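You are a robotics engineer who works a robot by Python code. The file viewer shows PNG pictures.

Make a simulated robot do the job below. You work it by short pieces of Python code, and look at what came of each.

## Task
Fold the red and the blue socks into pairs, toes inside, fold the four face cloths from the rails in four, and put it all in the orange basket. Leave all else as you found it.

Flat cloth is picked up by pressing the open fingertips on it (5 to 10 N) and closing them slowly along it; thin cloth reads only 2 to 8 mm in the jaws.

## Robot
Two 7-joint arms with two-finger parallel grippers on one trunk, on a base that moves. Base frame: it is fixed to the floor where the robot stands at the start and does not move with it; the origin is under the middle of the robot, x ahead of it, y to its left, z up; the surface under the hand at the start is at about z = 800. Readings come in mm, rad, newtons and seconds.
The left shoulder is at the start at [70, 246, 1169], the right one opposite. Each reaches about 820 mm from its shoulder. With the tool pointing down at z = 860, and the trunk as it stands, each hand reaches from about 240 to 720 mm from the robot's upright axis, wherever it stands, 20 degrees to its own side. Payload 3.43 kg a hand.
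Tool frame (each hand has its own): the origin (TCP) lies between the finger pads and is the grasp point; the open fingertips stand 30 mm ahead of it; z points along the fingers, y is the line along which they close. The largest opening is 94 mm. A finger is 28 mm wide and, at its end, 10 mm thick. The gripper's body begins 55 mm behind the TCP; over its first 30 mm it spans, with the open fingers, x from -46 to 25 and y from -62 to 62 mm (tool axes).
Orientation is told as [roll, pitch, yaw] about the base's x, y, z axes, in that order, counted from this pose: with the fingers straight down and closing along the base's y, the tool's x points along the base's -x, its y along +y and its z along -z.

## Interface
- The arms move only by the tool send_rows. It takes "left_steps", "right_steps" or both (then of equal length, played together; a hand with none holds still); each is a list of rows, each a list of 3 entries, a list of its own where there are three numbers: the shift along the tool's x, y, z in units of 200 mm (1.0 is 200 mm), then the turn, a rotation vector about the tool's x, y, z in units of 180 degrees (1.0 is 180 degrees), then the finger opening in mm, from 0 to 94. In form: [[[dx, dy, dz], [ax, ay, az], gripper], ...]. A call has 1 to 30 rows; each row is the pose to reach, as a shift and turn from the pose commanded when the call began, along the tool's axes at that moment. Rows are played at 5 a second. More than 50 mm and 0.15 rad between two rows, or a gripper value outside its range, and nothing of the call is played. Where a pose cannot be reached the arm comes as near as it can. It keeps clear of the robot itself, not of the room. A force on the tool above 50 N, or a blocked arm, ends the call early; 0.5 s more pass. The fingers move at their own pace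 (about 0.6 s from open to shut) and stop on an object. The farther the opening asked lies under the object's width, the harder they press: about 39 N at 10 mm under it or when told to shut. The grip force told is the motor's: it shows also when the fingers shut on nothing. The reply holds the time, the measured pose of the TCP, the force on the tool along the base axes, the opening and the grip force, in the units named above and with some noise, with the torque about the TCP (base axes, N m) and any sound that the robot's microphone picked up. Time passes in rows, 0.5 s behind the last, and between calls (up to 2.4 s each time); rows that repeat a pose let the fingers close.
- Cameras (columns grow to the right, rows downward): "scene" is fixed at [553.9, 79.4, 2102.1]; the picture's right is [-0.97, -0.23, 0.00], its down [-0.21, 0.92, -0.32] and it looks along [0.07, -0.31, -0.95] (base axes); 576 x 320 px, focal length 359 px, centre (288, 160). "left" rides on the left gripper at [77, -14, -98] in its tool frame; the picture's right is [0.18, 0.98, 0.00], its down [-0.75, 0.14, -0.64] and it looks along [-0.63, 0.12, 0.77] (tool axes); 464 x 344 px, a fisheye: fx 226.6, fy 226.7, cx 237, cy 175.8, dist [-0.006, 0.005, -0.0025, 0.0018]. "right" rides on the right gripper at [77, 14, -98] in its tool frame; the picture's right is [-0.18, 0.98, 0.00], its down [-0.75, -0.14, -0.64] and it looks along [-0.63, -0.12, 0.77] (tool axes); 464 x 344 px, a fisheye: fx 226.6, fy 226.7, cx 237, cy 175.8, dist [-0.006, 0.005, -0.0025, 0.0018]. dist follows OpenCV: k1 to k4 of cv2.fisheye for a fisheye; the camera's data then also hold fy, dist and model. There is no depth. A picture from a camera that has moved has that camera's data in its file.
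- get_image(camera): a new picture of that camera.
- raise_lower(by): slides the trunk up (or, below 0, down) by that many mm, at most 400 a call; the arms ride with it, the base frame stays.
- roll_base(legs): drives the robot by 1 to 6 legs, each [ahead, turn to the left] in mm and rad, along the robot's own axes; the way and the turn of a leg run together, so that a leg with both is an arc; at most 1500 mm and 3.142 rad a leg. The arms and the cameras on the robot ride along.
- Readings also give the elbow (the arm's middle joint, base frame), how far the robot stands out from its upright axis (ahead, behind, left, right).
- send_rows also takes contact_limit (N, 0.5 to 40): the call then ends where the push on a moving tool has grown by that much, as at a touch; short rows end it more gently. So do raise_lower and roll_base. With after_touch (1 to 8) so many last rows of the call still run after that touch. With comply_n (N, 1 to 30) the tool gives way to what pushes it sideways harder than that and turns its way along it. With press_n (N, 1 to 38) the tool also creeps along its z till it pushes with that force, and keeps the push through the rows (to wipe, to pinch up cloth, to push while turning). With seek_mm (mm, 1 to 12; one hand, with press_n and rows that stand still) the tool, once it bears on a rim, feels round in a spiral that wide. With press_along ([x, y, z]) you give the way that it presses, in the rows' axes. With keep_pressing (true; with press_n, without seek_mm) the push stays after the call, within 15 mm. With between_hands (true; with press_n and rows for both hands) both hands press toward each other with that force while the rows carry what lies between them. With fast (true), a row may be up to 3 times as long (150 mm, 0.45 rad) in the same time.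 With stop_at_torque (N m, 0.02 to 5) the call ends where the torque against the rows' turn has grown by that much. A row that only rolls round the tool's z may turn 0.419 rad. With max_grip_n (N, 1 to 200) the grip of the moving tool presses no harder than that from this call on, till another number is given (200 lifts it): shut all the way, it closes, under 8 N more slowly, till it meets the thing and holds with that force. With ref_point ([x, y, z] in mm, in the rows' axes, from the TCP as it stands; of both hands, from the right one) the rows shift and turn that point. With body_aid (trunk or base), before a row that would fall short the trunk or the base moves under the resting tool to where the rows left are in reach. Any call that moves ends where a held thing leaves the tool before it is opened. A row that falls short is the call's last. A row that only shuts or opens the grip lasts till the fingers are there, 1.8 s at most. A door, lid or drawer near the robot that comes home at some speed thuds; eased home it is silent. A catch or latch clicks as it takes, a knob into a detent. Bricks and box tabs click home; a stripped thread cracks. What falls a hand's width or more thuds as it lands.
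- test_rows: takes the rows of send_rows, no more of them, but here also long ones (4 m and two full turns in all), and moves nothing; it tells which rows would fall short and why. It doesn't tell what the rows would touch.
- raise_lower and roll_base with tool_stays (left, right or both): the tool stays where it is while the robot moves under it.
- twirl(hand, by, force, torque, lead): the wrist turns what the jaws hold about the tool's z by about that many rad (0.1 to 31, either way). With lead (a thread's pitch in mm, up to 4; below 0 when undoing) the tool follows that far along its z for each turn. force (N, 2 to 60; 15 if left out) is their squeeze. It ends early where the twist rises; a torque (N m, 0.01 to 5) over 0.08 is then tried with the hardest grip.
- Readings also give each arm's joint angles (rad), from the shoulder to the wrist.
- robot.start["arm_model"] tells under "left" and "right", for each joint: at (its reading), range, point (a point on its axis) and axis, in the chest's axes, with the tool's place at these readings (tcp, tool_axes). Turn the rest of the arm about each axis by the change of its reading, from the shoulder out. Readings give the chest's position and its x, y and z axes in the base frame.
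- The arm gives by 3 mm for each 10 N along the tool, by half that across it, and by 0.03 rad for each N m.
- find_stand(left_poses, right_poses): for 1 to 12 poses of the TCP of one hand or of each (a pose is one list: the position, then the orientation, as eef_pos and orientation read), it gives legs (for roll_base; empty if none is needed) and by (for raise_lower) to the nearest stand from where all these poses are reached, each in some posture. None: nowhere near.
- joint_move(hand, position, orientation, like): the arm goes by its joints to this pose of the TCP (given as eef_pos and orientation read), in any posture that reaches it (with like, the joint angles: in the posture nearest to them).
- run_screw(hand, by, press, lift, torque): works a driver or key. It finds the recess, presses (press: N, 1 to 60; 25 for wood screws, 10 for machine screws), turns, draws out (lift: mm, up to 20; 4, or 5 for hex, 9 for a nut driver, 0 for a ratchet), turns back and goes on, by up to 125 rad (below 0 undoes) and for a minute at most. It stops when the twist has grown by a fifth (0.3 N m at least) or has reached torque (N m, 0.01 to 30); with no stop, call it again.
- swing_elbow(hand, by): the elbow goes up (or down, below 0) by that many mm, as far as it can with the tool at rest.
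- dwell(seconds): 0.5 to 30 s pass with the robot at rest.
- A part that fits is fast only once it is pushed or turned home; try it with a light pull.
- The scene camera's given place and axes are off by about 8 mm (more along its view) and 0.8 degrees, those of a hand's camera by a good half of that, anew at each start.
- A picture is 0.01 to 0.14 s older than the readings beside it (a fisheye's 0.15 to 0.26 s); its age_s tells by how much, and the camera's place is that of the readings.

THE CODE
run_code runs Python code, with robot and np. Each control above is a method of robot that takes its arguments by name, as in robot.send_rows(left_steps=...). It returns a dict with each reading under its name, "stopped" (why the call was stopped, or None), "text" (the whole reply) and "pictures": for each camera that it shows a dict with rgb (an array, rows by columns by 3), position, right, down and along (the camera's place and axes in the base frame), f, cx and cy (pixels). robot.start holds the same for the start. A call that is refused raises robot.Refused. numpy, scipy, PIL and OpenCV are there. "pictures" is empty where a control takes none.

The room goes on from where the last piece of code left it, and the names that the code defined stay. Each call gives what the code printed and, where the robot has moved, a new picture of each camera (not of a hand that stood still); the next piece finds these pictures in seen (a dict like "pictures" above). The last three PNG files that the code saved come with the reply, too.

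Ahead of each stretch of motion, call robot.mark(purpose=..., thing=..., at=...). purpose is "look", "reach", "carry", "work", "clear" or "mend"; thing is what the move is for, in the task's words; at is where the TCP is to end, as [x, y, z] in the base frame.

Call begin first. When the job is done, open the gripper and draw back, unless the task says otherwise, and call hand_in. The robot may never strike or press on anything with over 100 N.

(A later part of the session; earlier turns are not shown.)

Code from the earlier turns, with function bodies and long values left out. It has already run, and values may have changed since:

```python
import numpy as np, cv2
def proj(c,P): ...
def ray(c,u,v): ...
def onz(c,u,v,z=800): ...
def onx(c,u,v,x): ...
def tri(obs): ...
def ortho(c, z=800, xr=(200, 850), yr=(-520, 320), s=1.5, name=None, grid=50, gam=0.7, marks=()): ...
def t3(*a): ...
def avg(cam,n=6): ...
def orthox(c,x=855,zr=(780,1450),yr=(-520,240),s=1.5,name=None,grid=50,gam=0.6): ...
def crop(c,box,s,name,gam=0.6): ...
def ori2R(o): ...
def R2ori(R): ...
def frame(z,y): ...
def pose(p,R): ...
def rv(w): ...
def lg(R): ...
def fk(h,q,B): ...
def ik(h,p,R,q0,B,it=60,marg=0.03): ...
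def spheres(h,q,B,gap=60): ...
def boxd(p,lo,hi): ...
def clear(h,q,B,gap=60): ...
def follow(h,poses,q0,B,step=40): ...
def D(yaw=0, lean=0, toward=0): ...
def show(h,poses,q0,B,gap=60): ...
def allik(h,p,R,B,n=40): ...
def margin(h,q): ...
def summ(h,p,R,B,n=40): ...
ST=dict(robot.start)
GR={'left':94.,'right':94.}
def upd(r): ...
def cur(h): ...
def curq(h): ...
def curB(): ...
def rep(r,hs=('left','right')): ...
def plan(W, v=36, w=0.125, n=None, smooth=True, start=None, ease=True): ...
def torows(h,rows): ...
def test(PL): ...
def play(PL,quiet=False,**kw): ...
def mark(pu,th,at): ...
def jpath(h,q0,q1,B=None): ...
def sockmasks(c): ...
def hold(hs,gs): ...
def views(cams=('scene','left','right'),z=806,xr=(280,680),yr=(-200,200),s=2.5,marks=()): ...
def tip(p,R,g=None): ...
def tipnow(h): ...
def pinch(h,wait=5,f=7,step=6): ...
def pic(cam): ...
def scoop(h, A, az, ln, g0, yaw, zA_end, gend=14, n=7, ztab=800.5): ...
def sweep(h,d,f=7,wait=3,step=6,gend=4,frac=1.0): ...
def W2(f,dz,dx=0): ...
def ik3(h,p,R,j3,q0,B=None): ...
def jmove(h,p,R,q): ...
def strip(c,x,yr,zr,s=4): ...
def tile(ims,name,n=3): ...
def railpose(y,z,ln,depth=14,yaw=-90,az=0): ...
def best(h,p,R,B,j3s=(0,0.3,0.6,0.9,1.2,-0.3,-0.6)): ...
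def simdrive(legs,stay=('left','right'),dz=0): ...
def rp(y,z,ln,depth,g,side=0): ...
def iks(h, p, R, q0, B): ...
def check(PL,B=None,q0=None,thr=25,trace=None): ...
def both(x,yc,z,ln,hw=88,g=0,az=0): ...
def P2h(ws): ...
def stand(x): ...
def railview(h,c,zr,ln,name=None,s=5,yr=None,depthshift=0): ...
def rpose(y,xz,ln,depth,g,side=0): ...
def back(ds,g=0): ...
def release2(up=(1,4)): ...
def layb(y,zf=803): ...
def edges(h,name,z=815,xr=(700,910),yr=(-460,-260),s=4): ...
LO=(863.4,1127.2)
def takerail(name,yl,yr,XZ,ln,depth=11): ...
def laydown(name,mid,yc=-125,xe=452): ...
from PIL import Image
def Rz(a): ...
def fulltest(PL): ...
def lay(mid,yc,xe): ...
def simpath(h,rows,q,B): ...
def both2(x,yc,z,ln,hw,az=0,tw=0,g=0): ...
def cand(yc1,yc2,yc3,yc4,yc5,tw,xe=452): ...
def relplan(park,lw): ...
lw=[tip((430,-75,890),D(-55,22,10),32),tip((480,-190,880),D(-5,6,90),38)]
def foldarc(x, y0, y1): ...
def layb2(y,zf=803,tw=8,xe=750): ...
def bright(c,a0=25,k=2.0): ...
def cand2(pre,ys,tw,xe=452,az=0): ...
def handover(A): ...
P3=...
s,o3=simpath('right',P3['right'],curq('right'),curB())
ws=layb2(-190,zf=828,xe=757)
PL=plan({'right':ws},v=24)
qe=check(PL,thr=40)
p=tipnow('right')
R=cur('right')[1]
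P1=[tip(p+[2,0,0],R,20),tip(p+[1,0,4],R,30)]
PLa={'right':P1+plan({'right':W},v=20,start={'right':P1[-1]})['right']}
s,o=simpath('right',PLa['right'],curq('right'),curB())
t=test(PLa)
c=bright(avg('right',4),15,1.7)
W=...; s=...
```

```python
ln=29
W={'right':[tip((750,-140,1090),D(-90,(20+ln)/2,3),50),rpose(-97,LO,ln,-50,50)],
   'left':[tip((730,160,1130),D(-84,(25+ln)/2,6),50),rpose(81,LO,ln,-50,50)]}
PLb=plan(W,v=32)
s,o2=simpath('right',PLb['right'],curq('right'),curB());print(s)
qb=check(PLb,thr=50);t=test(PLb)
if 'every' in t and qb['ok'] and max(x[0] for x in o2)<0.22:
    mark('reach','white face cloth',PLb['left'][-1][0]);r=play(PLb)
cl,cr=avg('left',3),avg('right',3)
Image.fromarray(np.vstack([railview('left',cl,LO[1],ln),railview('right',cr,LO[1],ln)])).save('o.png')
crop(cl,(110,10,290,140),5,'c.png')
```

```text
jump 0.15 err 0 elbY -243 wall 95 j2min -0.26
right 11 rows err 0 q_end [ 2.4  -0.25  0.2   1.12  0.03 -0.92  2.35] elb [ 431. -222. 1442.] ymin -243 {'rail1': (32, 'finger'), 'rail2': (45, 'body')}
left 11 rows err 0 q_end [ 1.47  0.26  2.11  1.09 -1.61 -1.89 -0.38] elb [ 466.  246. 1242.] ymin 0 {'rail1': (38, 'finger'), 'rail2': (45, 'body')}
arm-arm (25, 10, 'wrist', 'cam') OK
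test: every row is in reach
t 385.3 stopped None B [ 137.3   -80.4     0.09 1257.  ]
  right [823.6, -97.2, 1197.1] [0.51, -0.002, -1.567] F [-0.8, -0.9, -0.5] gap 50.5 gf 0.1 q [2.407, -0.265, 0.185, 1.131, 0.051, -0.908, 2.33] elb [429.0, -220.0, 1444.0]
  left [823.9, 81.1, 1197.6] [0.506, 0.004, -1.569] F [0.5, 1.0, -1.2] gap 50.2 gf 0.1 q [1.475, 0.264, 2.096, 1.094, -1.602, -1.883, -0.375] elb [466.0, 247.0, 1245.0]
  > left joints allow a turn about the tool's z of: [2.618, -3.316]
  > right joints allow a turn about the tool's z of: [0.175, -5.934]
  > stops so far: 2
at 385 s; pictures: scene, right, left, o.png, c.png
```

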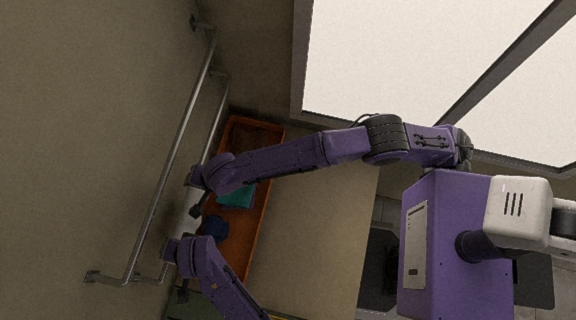

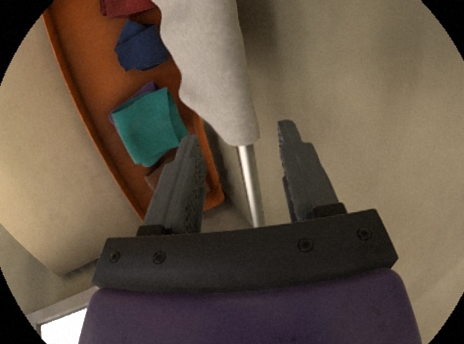

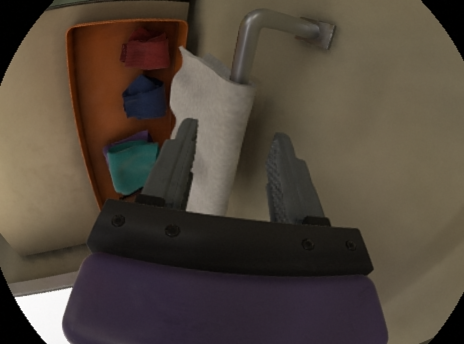

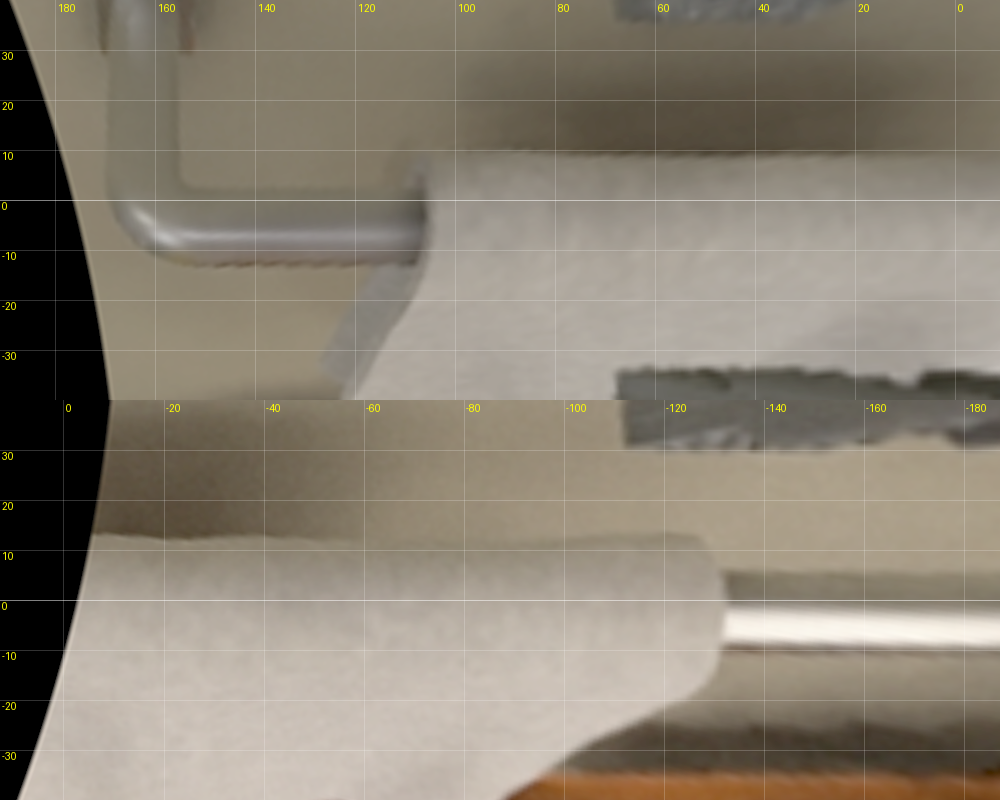

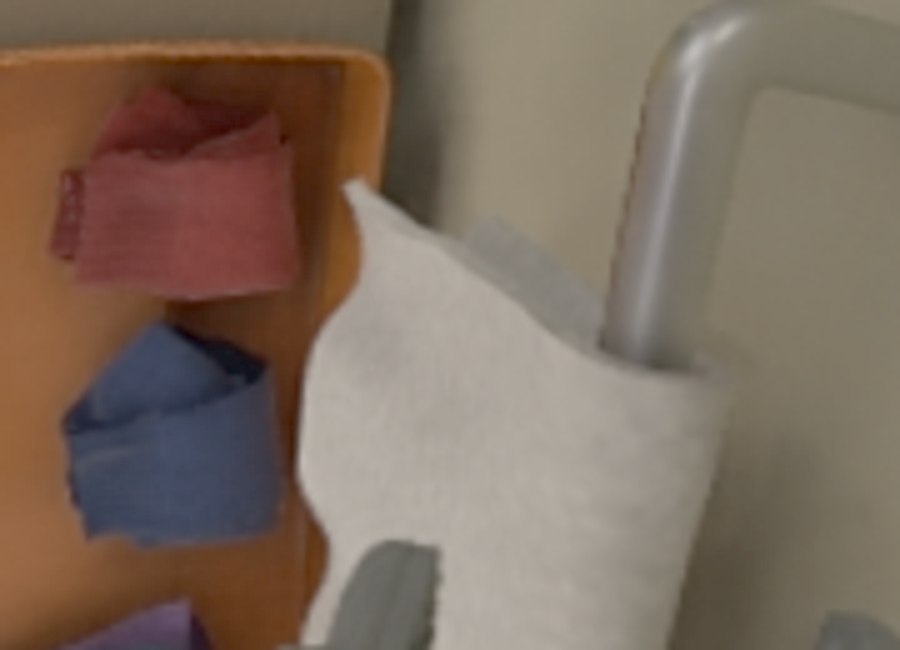

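```python
ok=takerail('white face cloth',78,-100,LO,ln);print(ok)
crop(pic('left'),(100,10,340,190),4,'c.png')
legs=[[-100,0],[-35,-0.24]]
B,Q=simdrive(legs,stay=())
S={h:(*fk(h,Q[h],B)[:2],0) for h in GR}
for h in GR: print(h,(S[h][0]+30*S[h][1][:,2]).round())
hw=90
for tw,ys in ((21,(-168,-143,-132,-126,-125)),):
    ws=[both2(675,ys[0],1075,36,hw,-4,tw*.6)]+cand2([],ys,tw)[1:]
    PL=plan(P2h(ws),v=28,start=S)
    s,o=simpath('right',PL['right'],Q['right'],B);print(tw,s,len(o))
    print('   j6',np.round([x[4][5] for x in o],2));print('   j2',np.round([x[4][1] for x in o],2));print('   j5',np.round([x[4][4] for x in o],2))
    check(PL,B=B,q0=Q,thr=40)
```

```text
left 6 rows err 0 q_end [ 1.43  0.18  2.07  0.91 -1.73 -1.69 -0.53] elb [ 470.  224. 1231.] ymin 0 {'rail1': (6, 'finger')}
right 6 rows err 0 q_end [ 2.21 -0.24  0.19  0.98 -0.07 -0.88  2.36] elb [ 464. -225. 1401.] ymin -225 {'rail1': (6, 'finger')}
arm-arm (25, 4, 'wrist', 'cam') OK
test: every row is in reach
t 390.7 stopped None B [ 137.1   -80.6     0.09 1256.4 ]
  left [853.1, 77.3, 1143.1] [0.504, -0.004, -1.574] F [-4.5, -0.4, -0.9] gap 21.4 gf 8.4 q [1.431, 0.188, 2.063, 0.918, -1.717, -1.688, -0.525] elb [470.0, 225.0, 1230.0]
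  right [853.6, -99.7, 1143.5] [0.508, -0.002, -1.573] F [-0.4, -1.1, 0.0] gap 21.4 gf 9.1 q [2.217, -0.276, 0.129, 0.983, 0.031, -0.869, 2.316] elb [460.0, -216.0, 1400.0]
  > left joints allow a turn about the tool's z of: [2.443, -3.491]
  > right joints allow a turn about the tool's z of: [0.698, -5.76]
  > stops so far: 2
t 395.2 stopped None B [ 137.5   -80.5     0.09 1255.7 ]
  left [831.8, 77.9, 1184.5] [0.506, -0.002, -1.574] F [0.6, 0.4, -1.7] gap 8.1 gf 14.0 q [1.47, 0.244, 2.084, 1.051, -1.627, -1.831, -0.414] elb [467.0, 241.0, 1241.0]
  right [831.4, -100.0, 1184.7] [0.51, 0.0, -1.571] F [-0.3, -1.4, -0.8] gap 8.7 gf 5.4 q [2.368, -0.271, 0.162, 1.103, 0.061, -0.894, 2.316] elb [436.0, -219.0, 1434.0]
  > left joints allow a turn about the tool's z of: [2.443, -3.491]
  > right joints allow a turn about the tool's z of: [0.349, -5.934]
  > stops so far: 2
True
left [ 1.47  0.24  2.08  1.05 -1.63 -1.83 -0.41] [ 715. -100. 1186.] elb [ 400.  146. 1241.]
right [ 2.37 -0.27  0.16  1.1   0.06 -0.89  2.32] [ 672. -272. 1185.] elb [ 260. -293. 1434.]
[   3.    -88.32   -0.15 1255.7 ] {'left err': (0,), 'left rail1': (26, 'finger'), 'left rail2': (59, 'body'), 'right err': (0,), 'right rail1': (26, 'finger'), 'right rail2': (59, 'body')}
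left [ 729. -103. 1159.]
right [ 687. -275. 1159.]
21 jump 0.15 err 0 elbY -346 wall 68 j2min -0.35 19
   j6 [-0.84 -0.7  -0.55 -0.41 -0.29 -0.2  -0.11 -0.01  0.08  0.17  0.27  0.36  0.44  0.52  0.61  0.71  0.81  0.92  0.97]
   j2 [-0.26 -0.23 -0.19 -0.16 -0.12 -0.11 -0.11 -0.1  -0.09 -0.11 -0.18 -0.26 -0.31 -0.35 -0.35 -0.34 -0.33 -0.31 -0.28]
   j5 [ 0.03 -0.03 -0.08 -0.14 -0.19 -0.22 -0.26 -0.3  -0.34 -0.37 -0.34 -0.29 -0.21 -0.12 -0.    0.08  0.14  0.17  0.18]
left 19 rows err 0 q_end [ 0.68  0.71  1.58  2.01 -2.64 -1.67  0.62] elb [ 282.  287. 1070.] ymin 0 {}
right 19 rows err 0 q_end [ 1.86 -0.28  0.33  1.91  0.18  0.97  1.01] elb [ 318. -295. 1307.] ymin -346 {}
arm-arm (26, 0, 'wrist', 'cam') OK
at 395 s; pictures: scene, right, left, c.png
```

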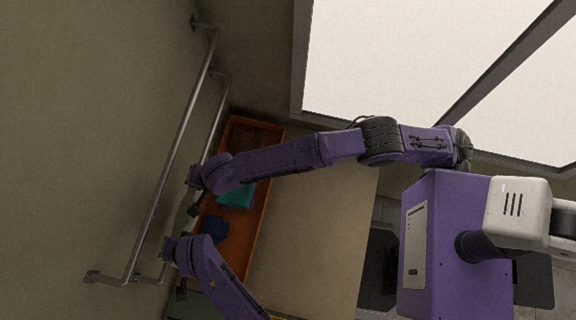

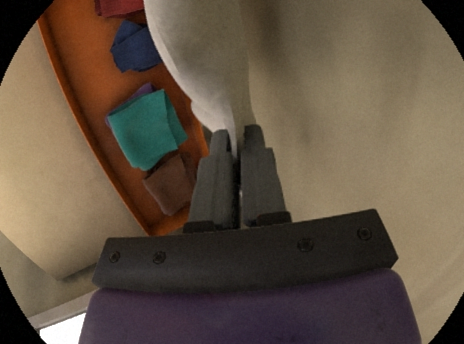

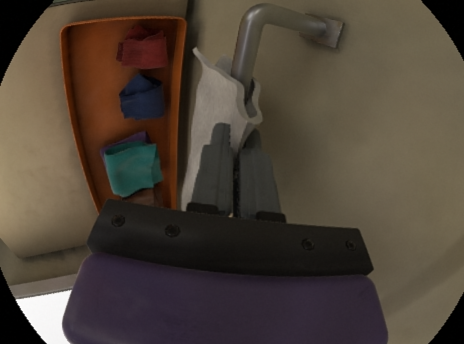

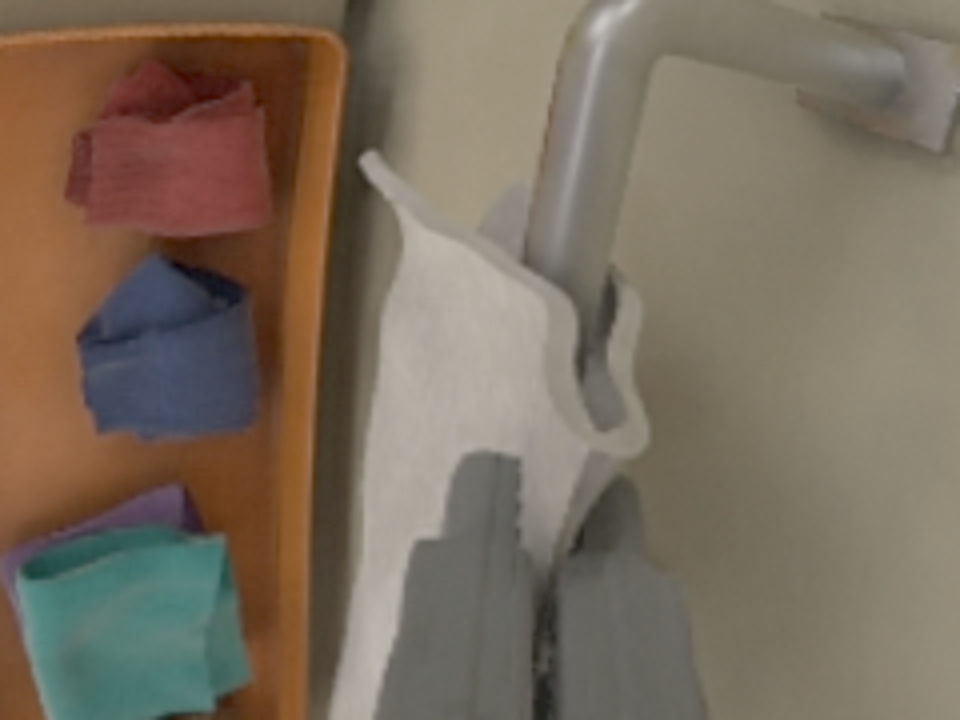

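```python
mark('carry','white face cloth',(433,-125,835))
r=robot.roll_base(legs=legs);rep(r)
crop(pic('left'),(100,10,340,190),4,'c0.png')
if not r['stopped'] and all(ST[h+'_finger_gap']>6 for h in GR):
    hw=np.linalg.norm(tipnow('left')-tipnow('right'))/2+1.2
    tw=21;ys=(-168,-143,-132,-126,-125)
    ws=[both2(675,ys[0],1075,36,hw,-4,tw*.6)]+cand2([],ys,tw)[1:]
    PL=plan(P2h(ws),v=28)
    s,o=simpath('right',PL['right'],curq('right'),curB());print(s)
    qe=check(PL,thr=40);t=test(PL)
    if 'every' in t and qe['ok'] and max(x[0] for x in o)<0.2:
        r=play(PL)
crop(pic('left'),(150,30,380,200),4,'c.png')
```

```text
t 399.0 stopped None B [   4.7   -88.4    -0.15 1255.6 ]
  left [716.9, -97.2, 1184.7] [0.506, -0.004, -1.808] F [0.1, 0.0, -0.3] gap 8.1 gf 13.7 q [1.471, 0.244, 2.08, 1.049, -1.623, -1.829, -0.412] elb [401.0, 147.0, 1242.0]
  right [675.1, -269.8, 1185.0] [0.506, 0.002, -1.808] F [-1.3, -1.0, -0.2] gap 8.7 gf 5.2 q [2.354, -0.211, 0.246, 1.098, -0.073, -0.915, 2.391] elb [265.0, -308.0, 1434.0]
  > stops so far: 2
jump 0.17 err 0 elbY -343 wall 71 j2min -0.36
left 19 rows err 0 q_end [ 0.68  0.71  1.57  2.02 -2.64 -1.68  0.62] elb [ 284.  287. 1071.] ymin 0 {}
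right 19 rows err 0 q_end [ 1.86 -0.28  0.33  1.92  0.17  0.98  1.01] elb [ 320. -294. 1307.] ymin -343 {}
arm-arm (26, 0, 'wrist', 'cam') OK
test: every row is in reach
t 404.1 stopped None B [   4.8   -88.7    -0.15 1254.9 ]
  left [432.8, -35.0, 835.5] [0.698, 0.005, -1.572] F [0.2, 0.2, 0.0] gap 7.8 gf 13.0 q [0.681, 0.712, 1.578, 2.019, -2.639, -1.684, 0.616] elb [283.0, 287.0, 1070.0]
  right [433.2, -215.4, 835.1] [0.695, -0.002, -1.571] F [-1.2, -1.9, 0.2] gap 8.7 gf 5.1 q [1.866, -0.286, 0.328, 1.922, 0.183, 0.969, 1.019] elb [319.0, -293.0, 1308.0]
  > left joints allow a turn about the tool's z of: [4.712, -2.618]
  > right joints allow a turn about the tool's z of: [4.363, -0.175]
  > stops so far: 2
at 404 s; pictures: scene, right, left, c0.png, c.png
```

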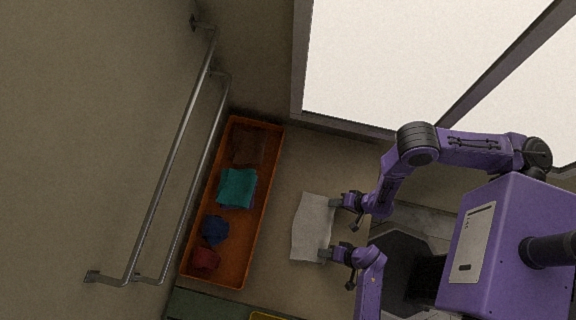

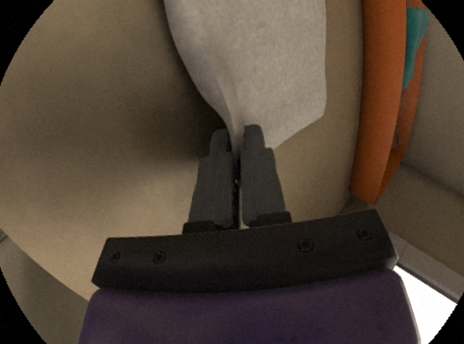

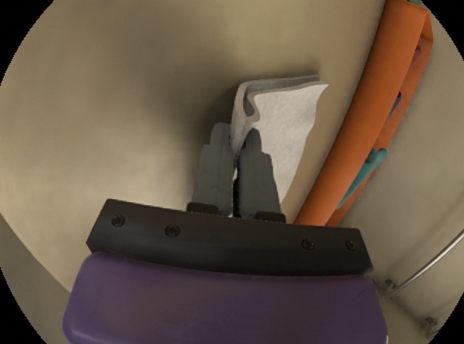

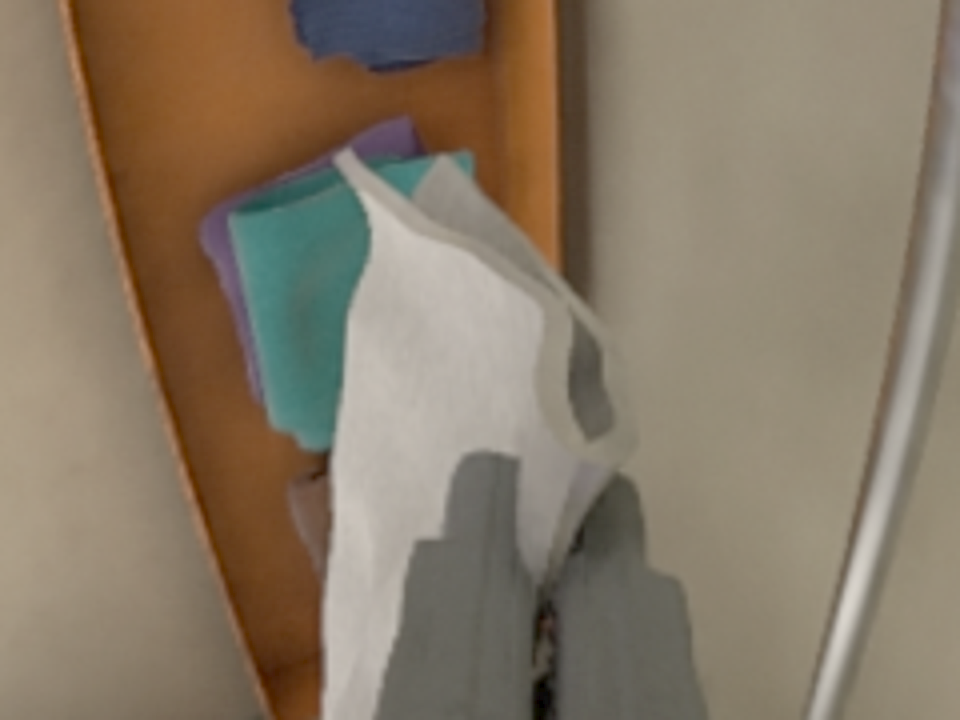

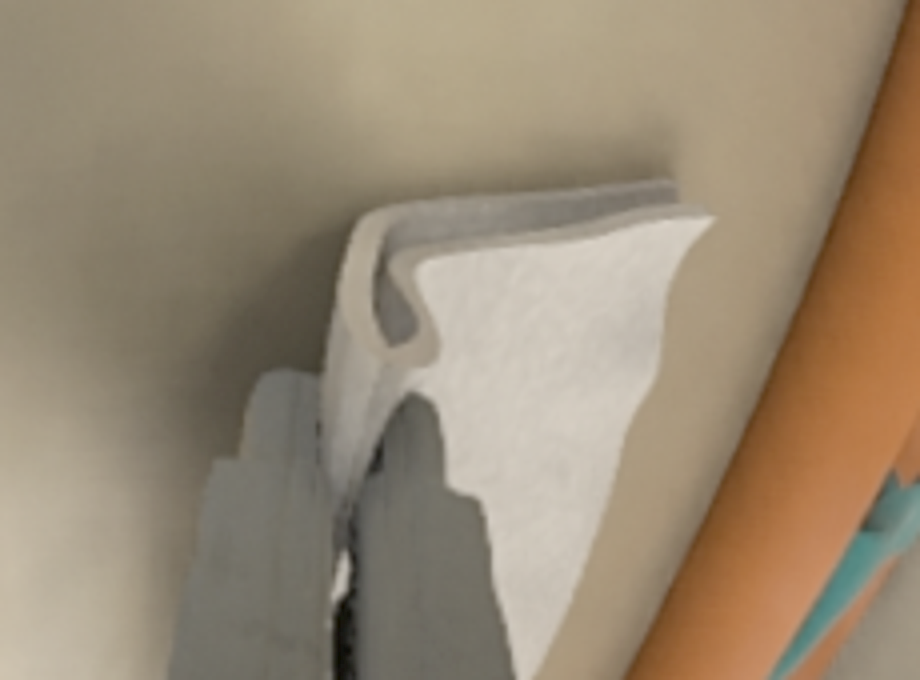

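```python
park2=[tip((420,-310,885),D(-65,25,-10),28),tip((455,-383,905),D(-35,10,-20),30)]
PL=relplan(park2,lw)
s,o=simpath('right',PL['right'],curq('right'),curB());print(s,[(round(x[4][1],2),round(x[4][4],2)) for x in o if abs(x[4][5])<.12],o[-1][4])
qe=check(PL,thr=40);t=test(PL)
R=D(0,9,90)
check(plan({'left':[tip((490,-228,838),R,37),tip((491,-232,808),R,37)]},v=22,start={'left':PL['left'][-1]}),q0=qe)
if 'every' in t and qe['ok'] and max(x[0] for x in o)<0.2:
    mark('clear','white face cloth',PL['left'][-1][0]);r=play(PL)
c=pic('left');ortho(c,z=806,xr=(360,660),yr=(-300,60),s=3,name='o.png',grid=20,gam=0.9)
```

```text
jump 0.13 err 0 elbY -337 wall 22 j2min -0.25 [(np.float64(-0.13), np.float64(0.3)), (np.float64(-0.13), np.float64(0.29))] [ 2.3  -0.14  0.    1.93  0.25 -0.23  0.45]
left 18 rows err 0 q_end [ 0.71 -0.08  2.25  1.27 -1.78 -2.41  1.87] elb [ 303.   68. 1051.] ymin 0 {}
right 18 rows err 0 q_end [ 2.3  -0.14  0.    1.93  0.25 -0.23  0.45] elb [ 275. -336. 1423.] ymin -337 {'frame': (22, 'body')}
arm-arm (26, 4, 'wrist', 'cam') OK
test: every row is in reach
left 6 rows err 0 q_end [ 0.86 -0.29  2.09  0.72 -1.99 -1.93  1.66] elb [ 306.    7. 1090.] ymin 0 {}
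arm-arm (7, 5, 'fore', 'body') OK
t 408.3 stopped None B [   4.6   -88.6    -0.15 1255.6 ]
  left [479.8, -193.0, 910.5] [0.103, 0.007, -0.084] F [-0.1, -0.9, 0.5] gap 36.0 gf 0.0 q [0.834, -0.002, 2.075, 1.276, -1.641, -2.286, 1.897] elb [328.0, 86.0, 1072.0]
  right [449.5, -381.3, 934.2] [0.047, -0.168, -0.611] F [-0.1, 0.2, -0.5] gap 30.7 gf 0.1 q [2.295, -0.154, -0.005, 1.934, 0.333, -0.227, 0.37] elb [275.0, -333.0, 1423.0]
  > left joints allow a turn about the tool's z of: [4.887, -1.047]
  > right joints allow a turn about the tool's z of: [1.571, -4.887]
  > stops so far: 2
at 408 s; pictures: scene, right, left, o.png
```

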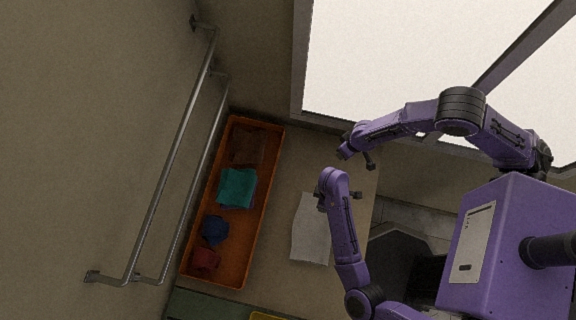

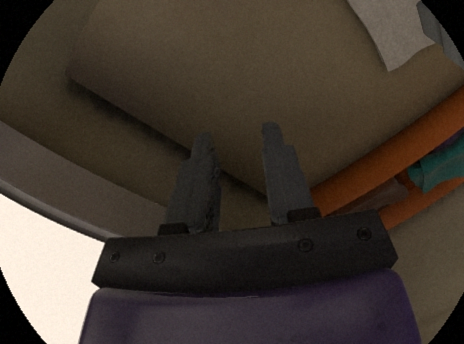

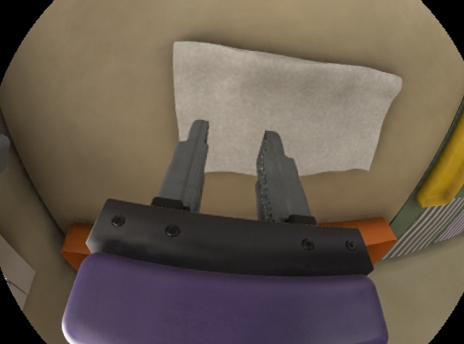

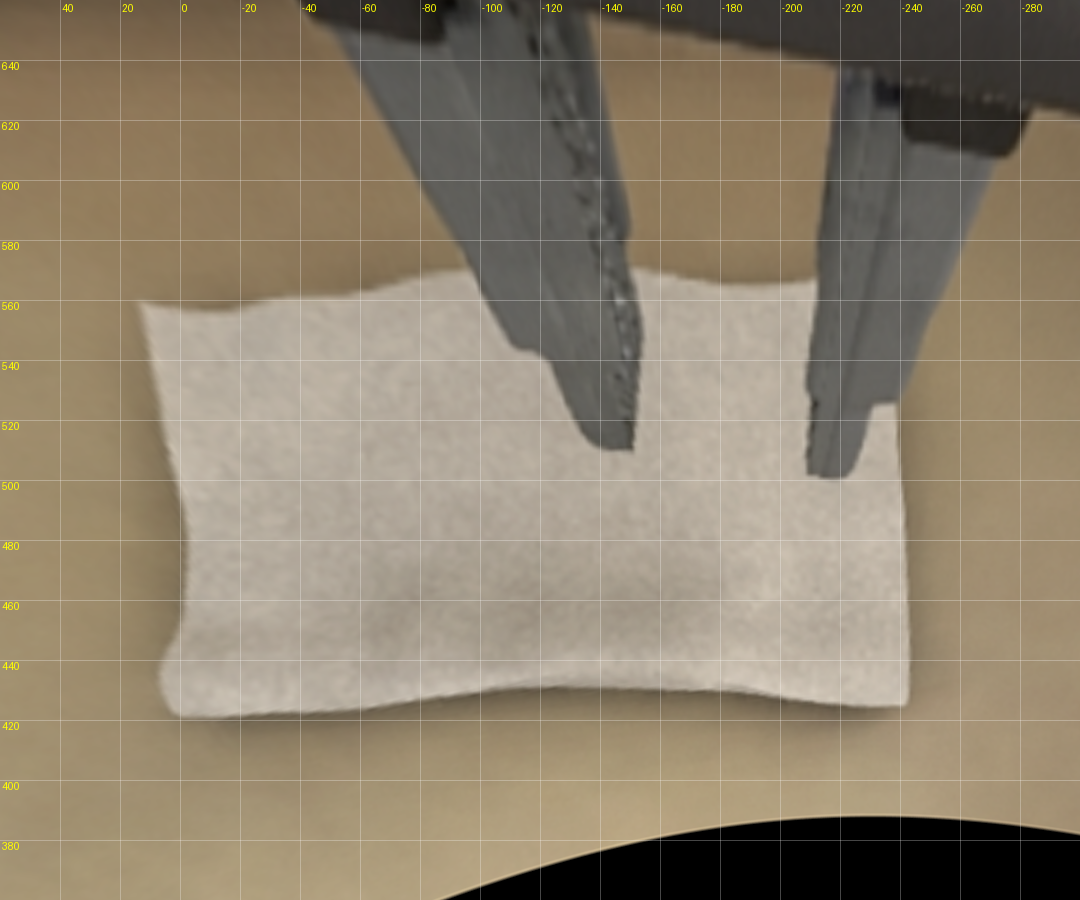

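```python
R=D(0,9,90)
PL=plan({'left':[tip((493,-222,838),R,40),tip((495,-225.5,808),R,40)]},v=22)
qe=check(PL);t=test(PL)
if 'every' in t and qe['ok']:
    mark('reach','white face cloth',PL['left'][-1][0]);r=play(PL,quiet=True)
    if not r['stopped']:
        r=sweep('left',(0,1,0),wait=5)
crop(pic('left'),(130,30,330,180),5,'c.png')
```

```text
left 6 rows err 0 q_end [ 0.9  -0.25  1.98  0.73 -1.88 -1.9   1.67] elb [ 315.   15. 1095.] ymin 0 {}
arm-arm (15, 5, 'fore', 'body') OK
test: every row is in reach
touch [ 494.92 -225.3   804.26] [1.5, -1.6, 5.9]
t 413.7 stopped None B [   3.8   -88.9    -0.15 1255.7 ]
  left [494.2, -213.3, 835.2] [0.152, 0.002, -0.002] F [-0.9, -1.7, 8.0] gap 4.7 gf 39.4 q [0.874, -0.168, 1.972, 0.85, -1.854, -1.934, 1.7] elb [319.0, 38.0, 1084.0]
  > left joints allow a turn about the tool's z of: [4.712, -1.222]
  > stops so far: 2
tip [ 494.15 -208.76  805.55]
at 414 s; pictures: scene, left, c.png
```

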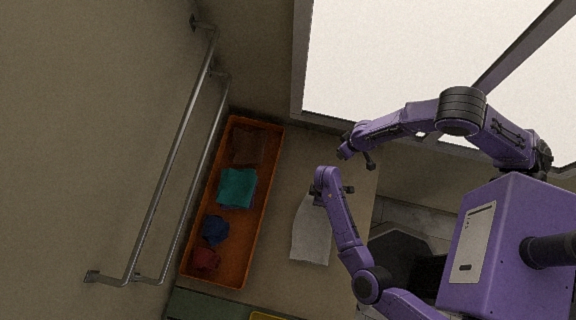

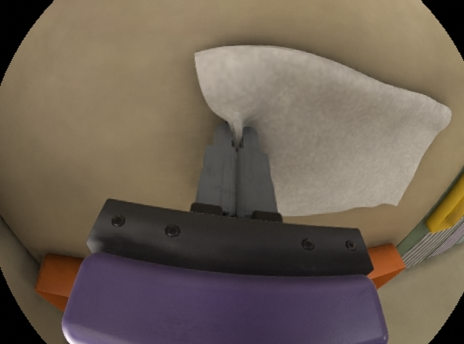

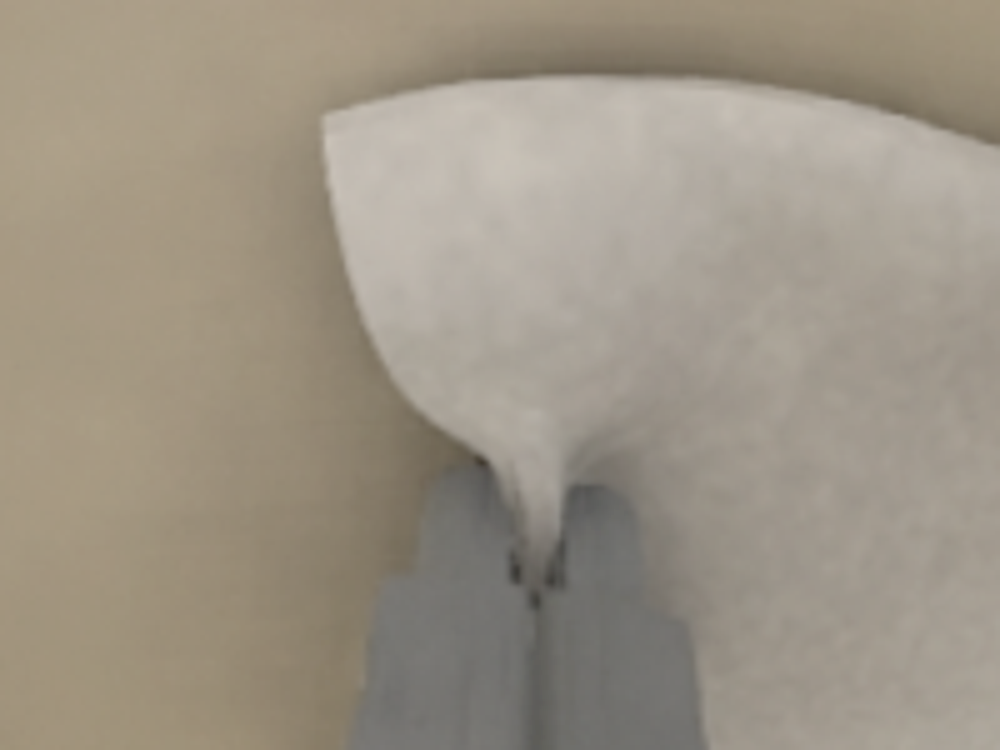

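```python
crop(bright(avg('right',4),10,1.8),(300,0,464,130),6,'c0.png')
ws=foldarc(494,-209,-4);ws[-1]=tip((494,-4,829),D(0,50,-90),0);ws[-2]=tip((494,-17,842),D(0,48,-90),0)
PL=plan({'left':ws},v=22)
qe=check(PL,thr=30);t=test(PL)
if 'every' in t and qe['ok']:
    mark('work','white face cloth',ws[-1][0]);r=play({'left':PL['left'][:5]})
crop(pic('left'),(100,0,400,220),4,'c.png')
crop(bright(avg('right',4),10,1.8),(300,0,464,130),6,'c2.png')
```

```text
left 15 rows err 0 q_end [ 0.32  0.87  2.4   1.6  -1.1  -1.09  0.53] elb [ 224.  337. 1070.] ymin 0 {}
arm-arm (37, 0, 'fore', 'body') OK
test: every row is in reach
t 415.2 stopped None B [   4.7   -89.     -0.15 1255.7 ]
  left [494.8, -154.3, 898.8] [-0.099, 0.004, -0.005] F [0.7, 0.3, -0.2] gap 4.7 gf 38.8 q [0.768, 0.223, 2.119, 1.463, -1.677, -2.002, 1.759] elb [325.0, 152.0, 1059.0]
  > left joints allow a turn about the tool's z of: [4.712, -1.222]
  > stops so far: 2
at 415 s; pictures: scene, left, c0.png, c.png, c2.png
```

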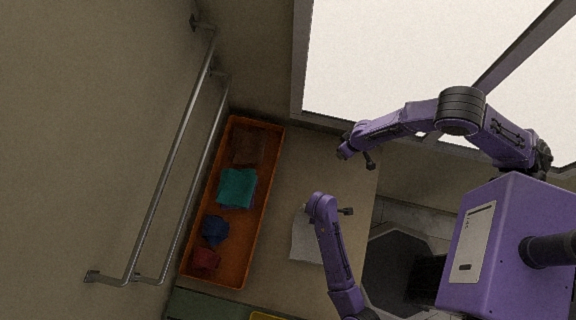

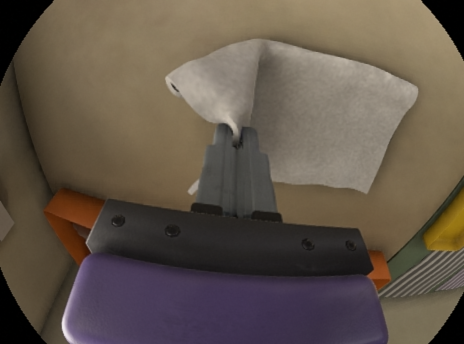

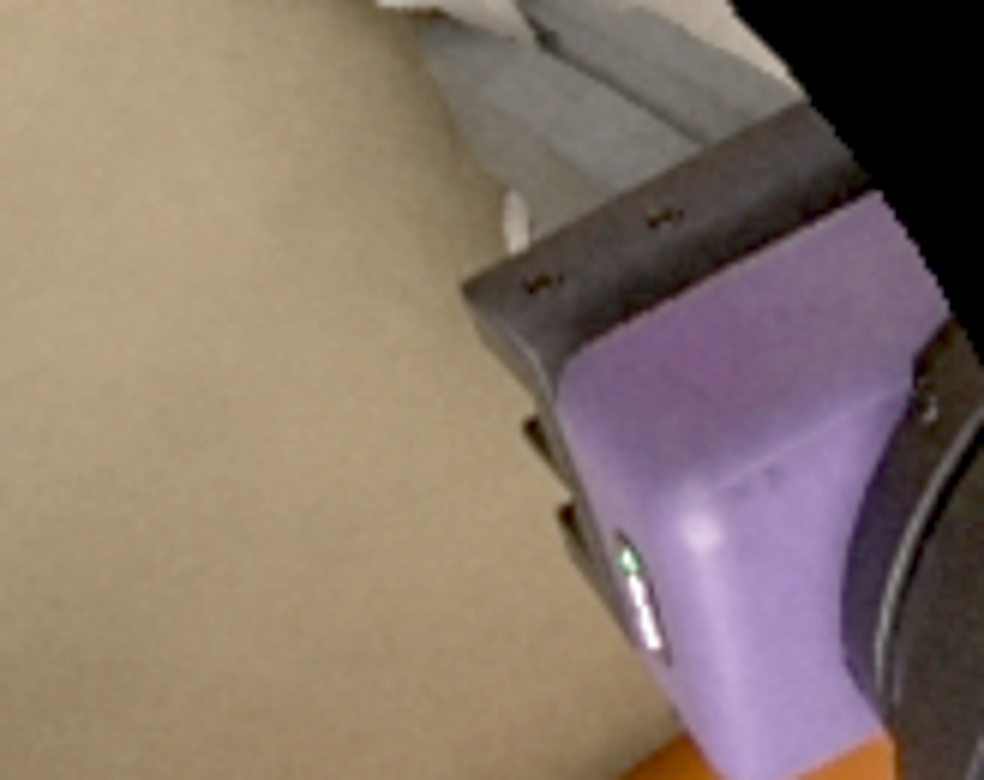

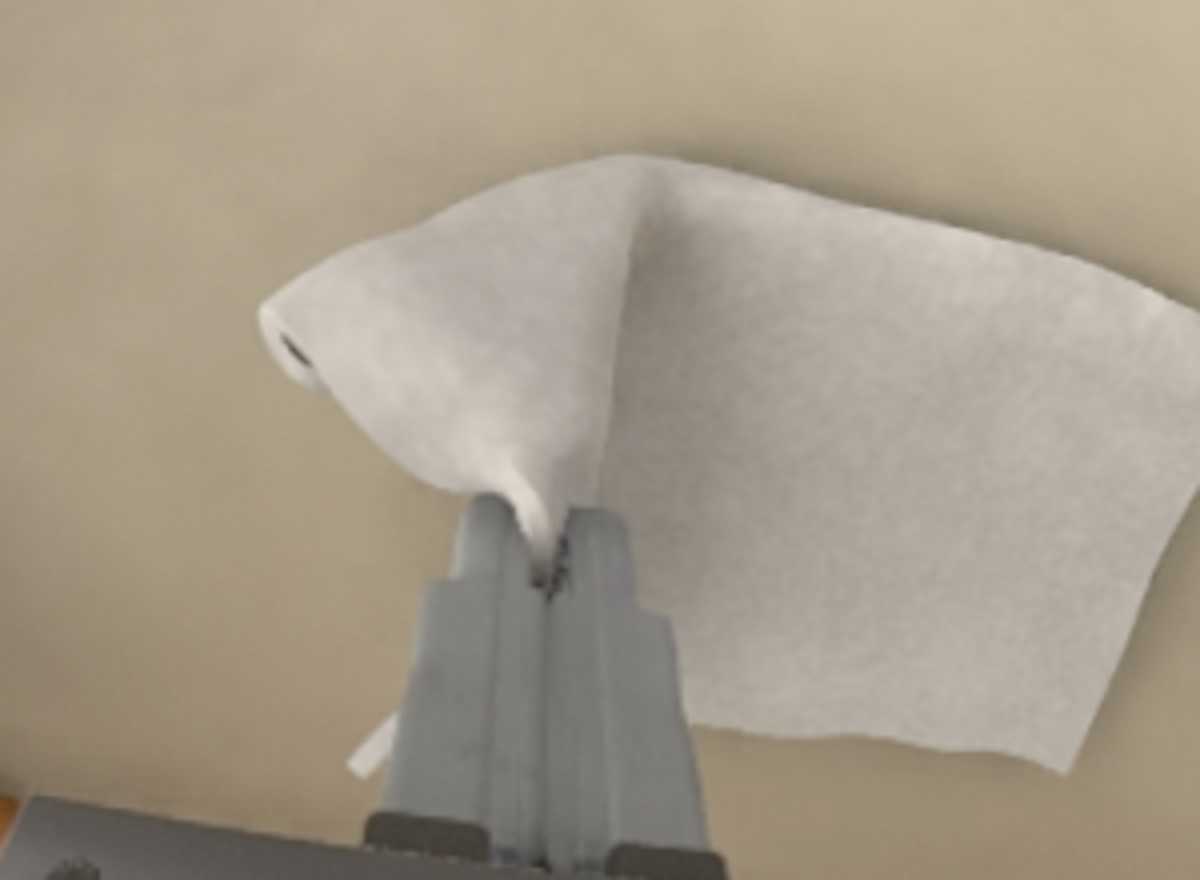

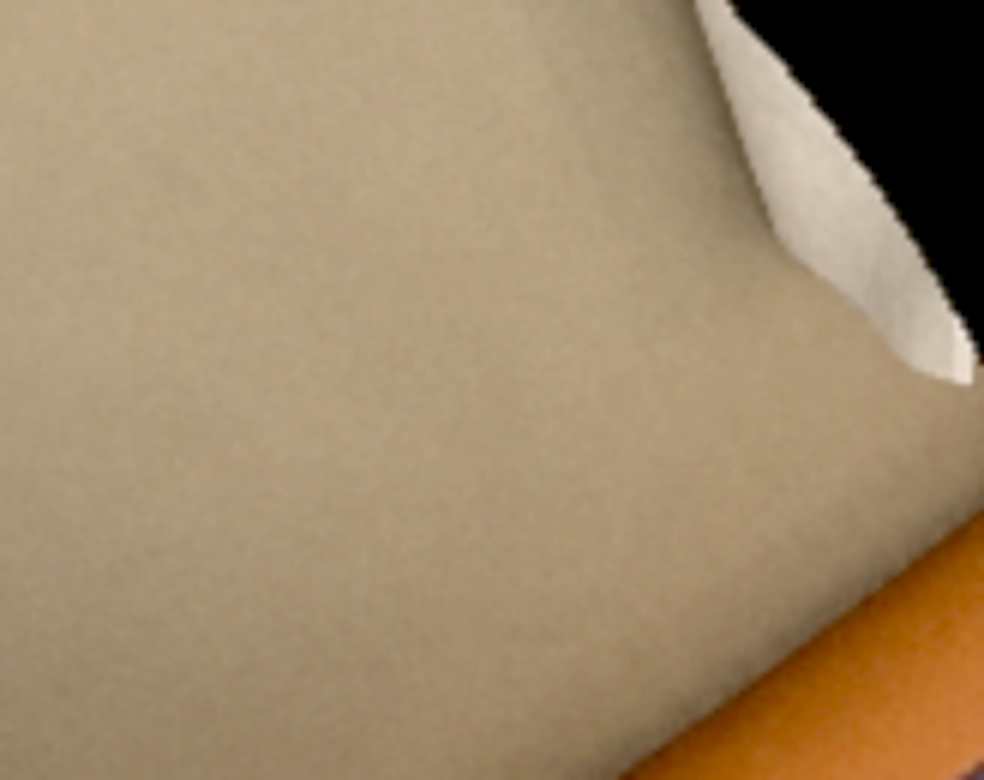

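```python
r=play({'left':PL['left'][5:]})
c=pic('left');crop(c,(60,0,400,230),3,'c.png')
ortho(avg('scene',8),z=812,xr=(380,620),yr=(-200,60),s=3.5,name='o2.png',grid=20,gam=0.8)
```

```text
t 418.0 stopped None B [   4.7   -88.7    -0.15 1255.7 ]
  left [493.4, 19.5, 848.2] [-0.871, -0.005, 0.005] F [0.3, 1.2, -1.9] gap 4.7 gf 38.7 q [0.482, 0.96, 2.152, 1.609, -0.993, -0.935, 0.45] elb [242.0, 350.0, 1098.0]
  > left joints allow a turn about the tool's z of: [3.491, -3.84]
  > stops so far: 2
at 418 s; pictures: scene, left, c.png, o2.png
```

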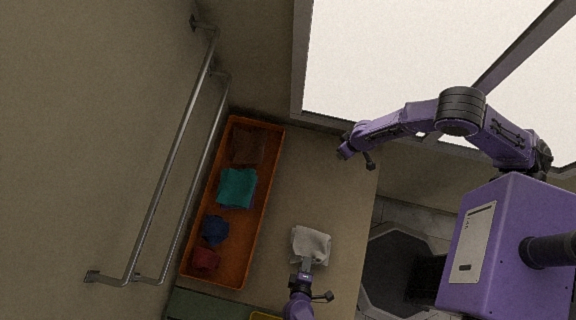

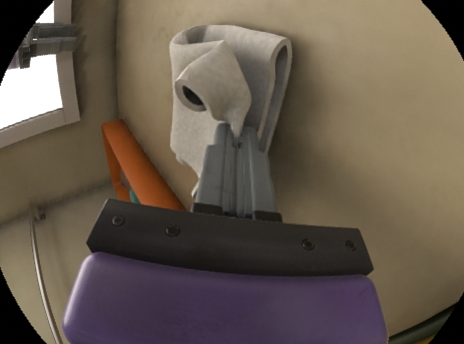

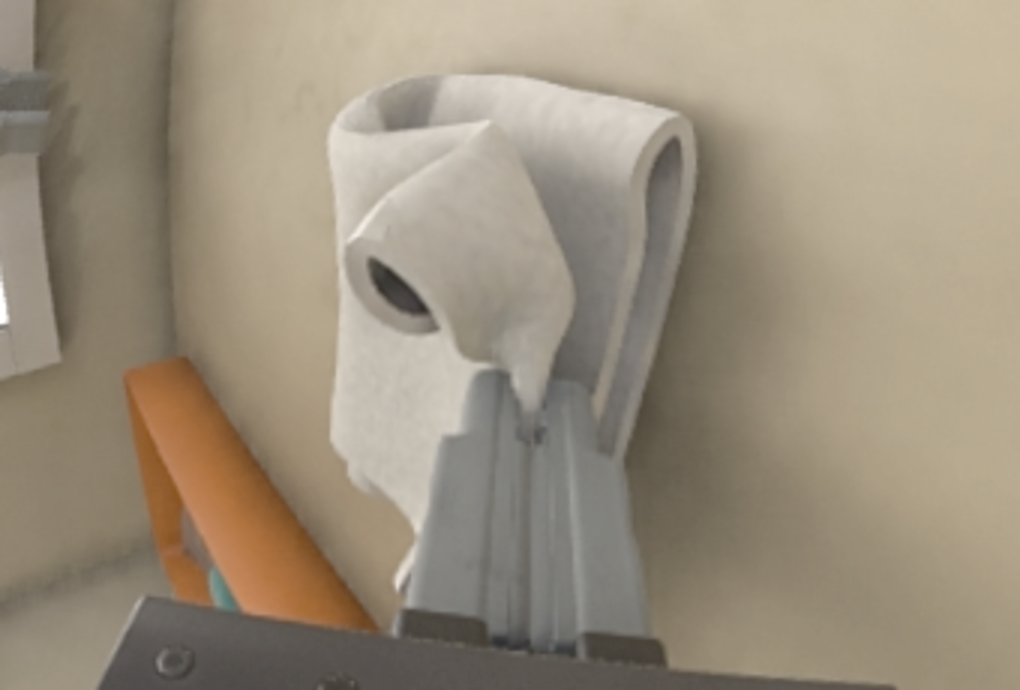

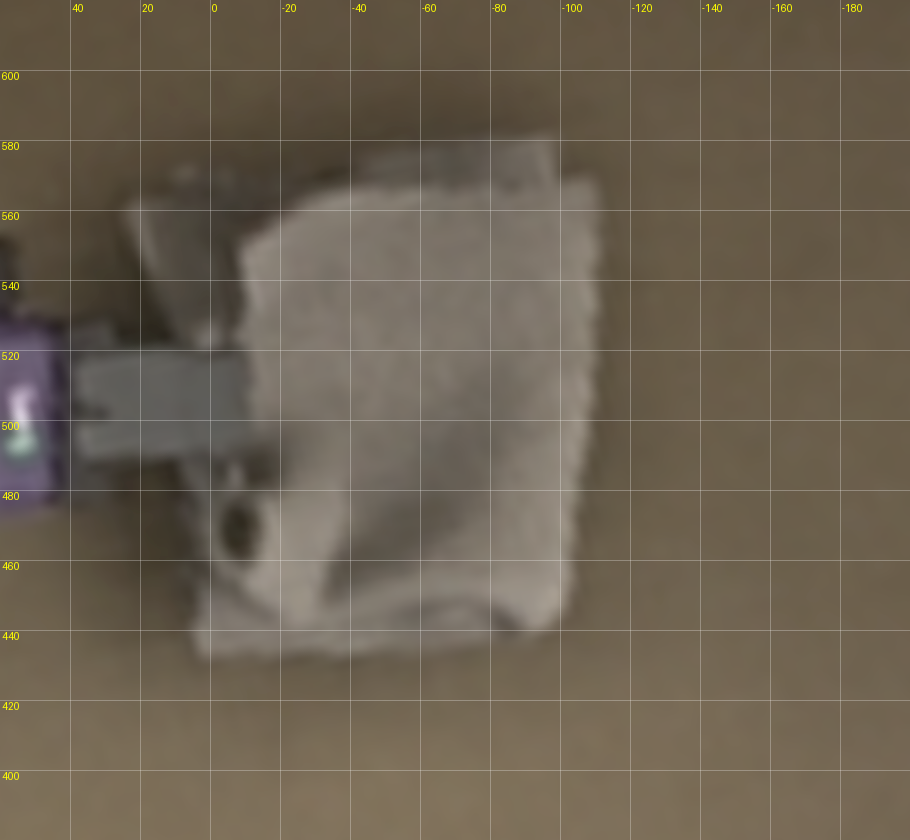

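```python
PL=handover((497,-69))
s,o=simpath('right',PL['right'],curq('right'),curB());print(s,simpath('left',PL['left'],curq('left'),curB())[0],np.round([x[4][5] for x in o],2))
qe=check(PL,thr=40);t=test(PL)
if 'every' in t and qe['ok'] and max(x[0] for x in o)<0.2:
    mark('reach','white face cloth',PL['right'][-1][0]);r=play(PL)
c=pic('right');ortho(c,z=812,xr=(380,620),yr=(-200,60),s=3.5,name='o.png',grid=20,gam=0.9)
c=avg('left',4);crop(c,(70,80,200,190),8,'c.png');ortho(c,z=818,xr=(380,620),yr=(-200,60),s=3.5,name='o2.png',grid=20,gam=0.9)
```

```text
jump 0.05 err 0 elbY -361 wall 22 j2min -0.25 jump 0.10 err 0 elbY 351 wall 462 j2min 0.96 [-0.23 -0.23 -0.23 -0.23 -0.23 -0.23 -0.25 -0.27 -0.29 -0.31 -0.33 -0.35 -0.37 -0.39 -0.41 -0.43 -0.45 -0.47 -0.49 -0.51 -0.53 -0.55 -0.55]
left 23 rows err 0 q_end [ 1.02  1.12  2.18  2.12 -1.48 -1.9   0.06] elb [ 281.  372. 1193.] ymin 0 {}
right 23 rows err 0 q_end [ 1.89 -0.25  0.4   1.35  0.23 -0.55  0.27] elb [ 319. -301. 1318.] ymin -361 {'frame': (22, 'body')}
arm-arm (185, 22, 'finger', 'body') OK
test: every row is in reach
t 423.1 stopped None B [   4.7   -88.7    -0.15 1255.8 ]
  left [547.7, 100.0, 1087.4] [0.435, 0.004, -1.573] F [-0.1, -0.2, -0.6] gap 50.5 gf 0.0 q [1.077, 1.129, 2.124, 2.114, -1.477, -1.874, 0.056] elb [282.0, 373.0, 1200.0]
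  right [497.5, -115.9, 881.0] [0.347, -0.005, 0.0] F [1.0, -0.1, -0.9] gap 51.8 gf 0.1 q [1.899, -0.26, 0.386, 1.351, 0.262, -0.548, 0.243] elb [318.0, -298.0, 1319.0]
  > left joints allow a turn about the tool's z of: [2.967, -2.967]
  > right joints allow a turn about the tool's z of: [1.047, -4.189]
  > stops so far: 2
at 423 s; pictures: scene, right, left, o.png, c.png, o2.png
```

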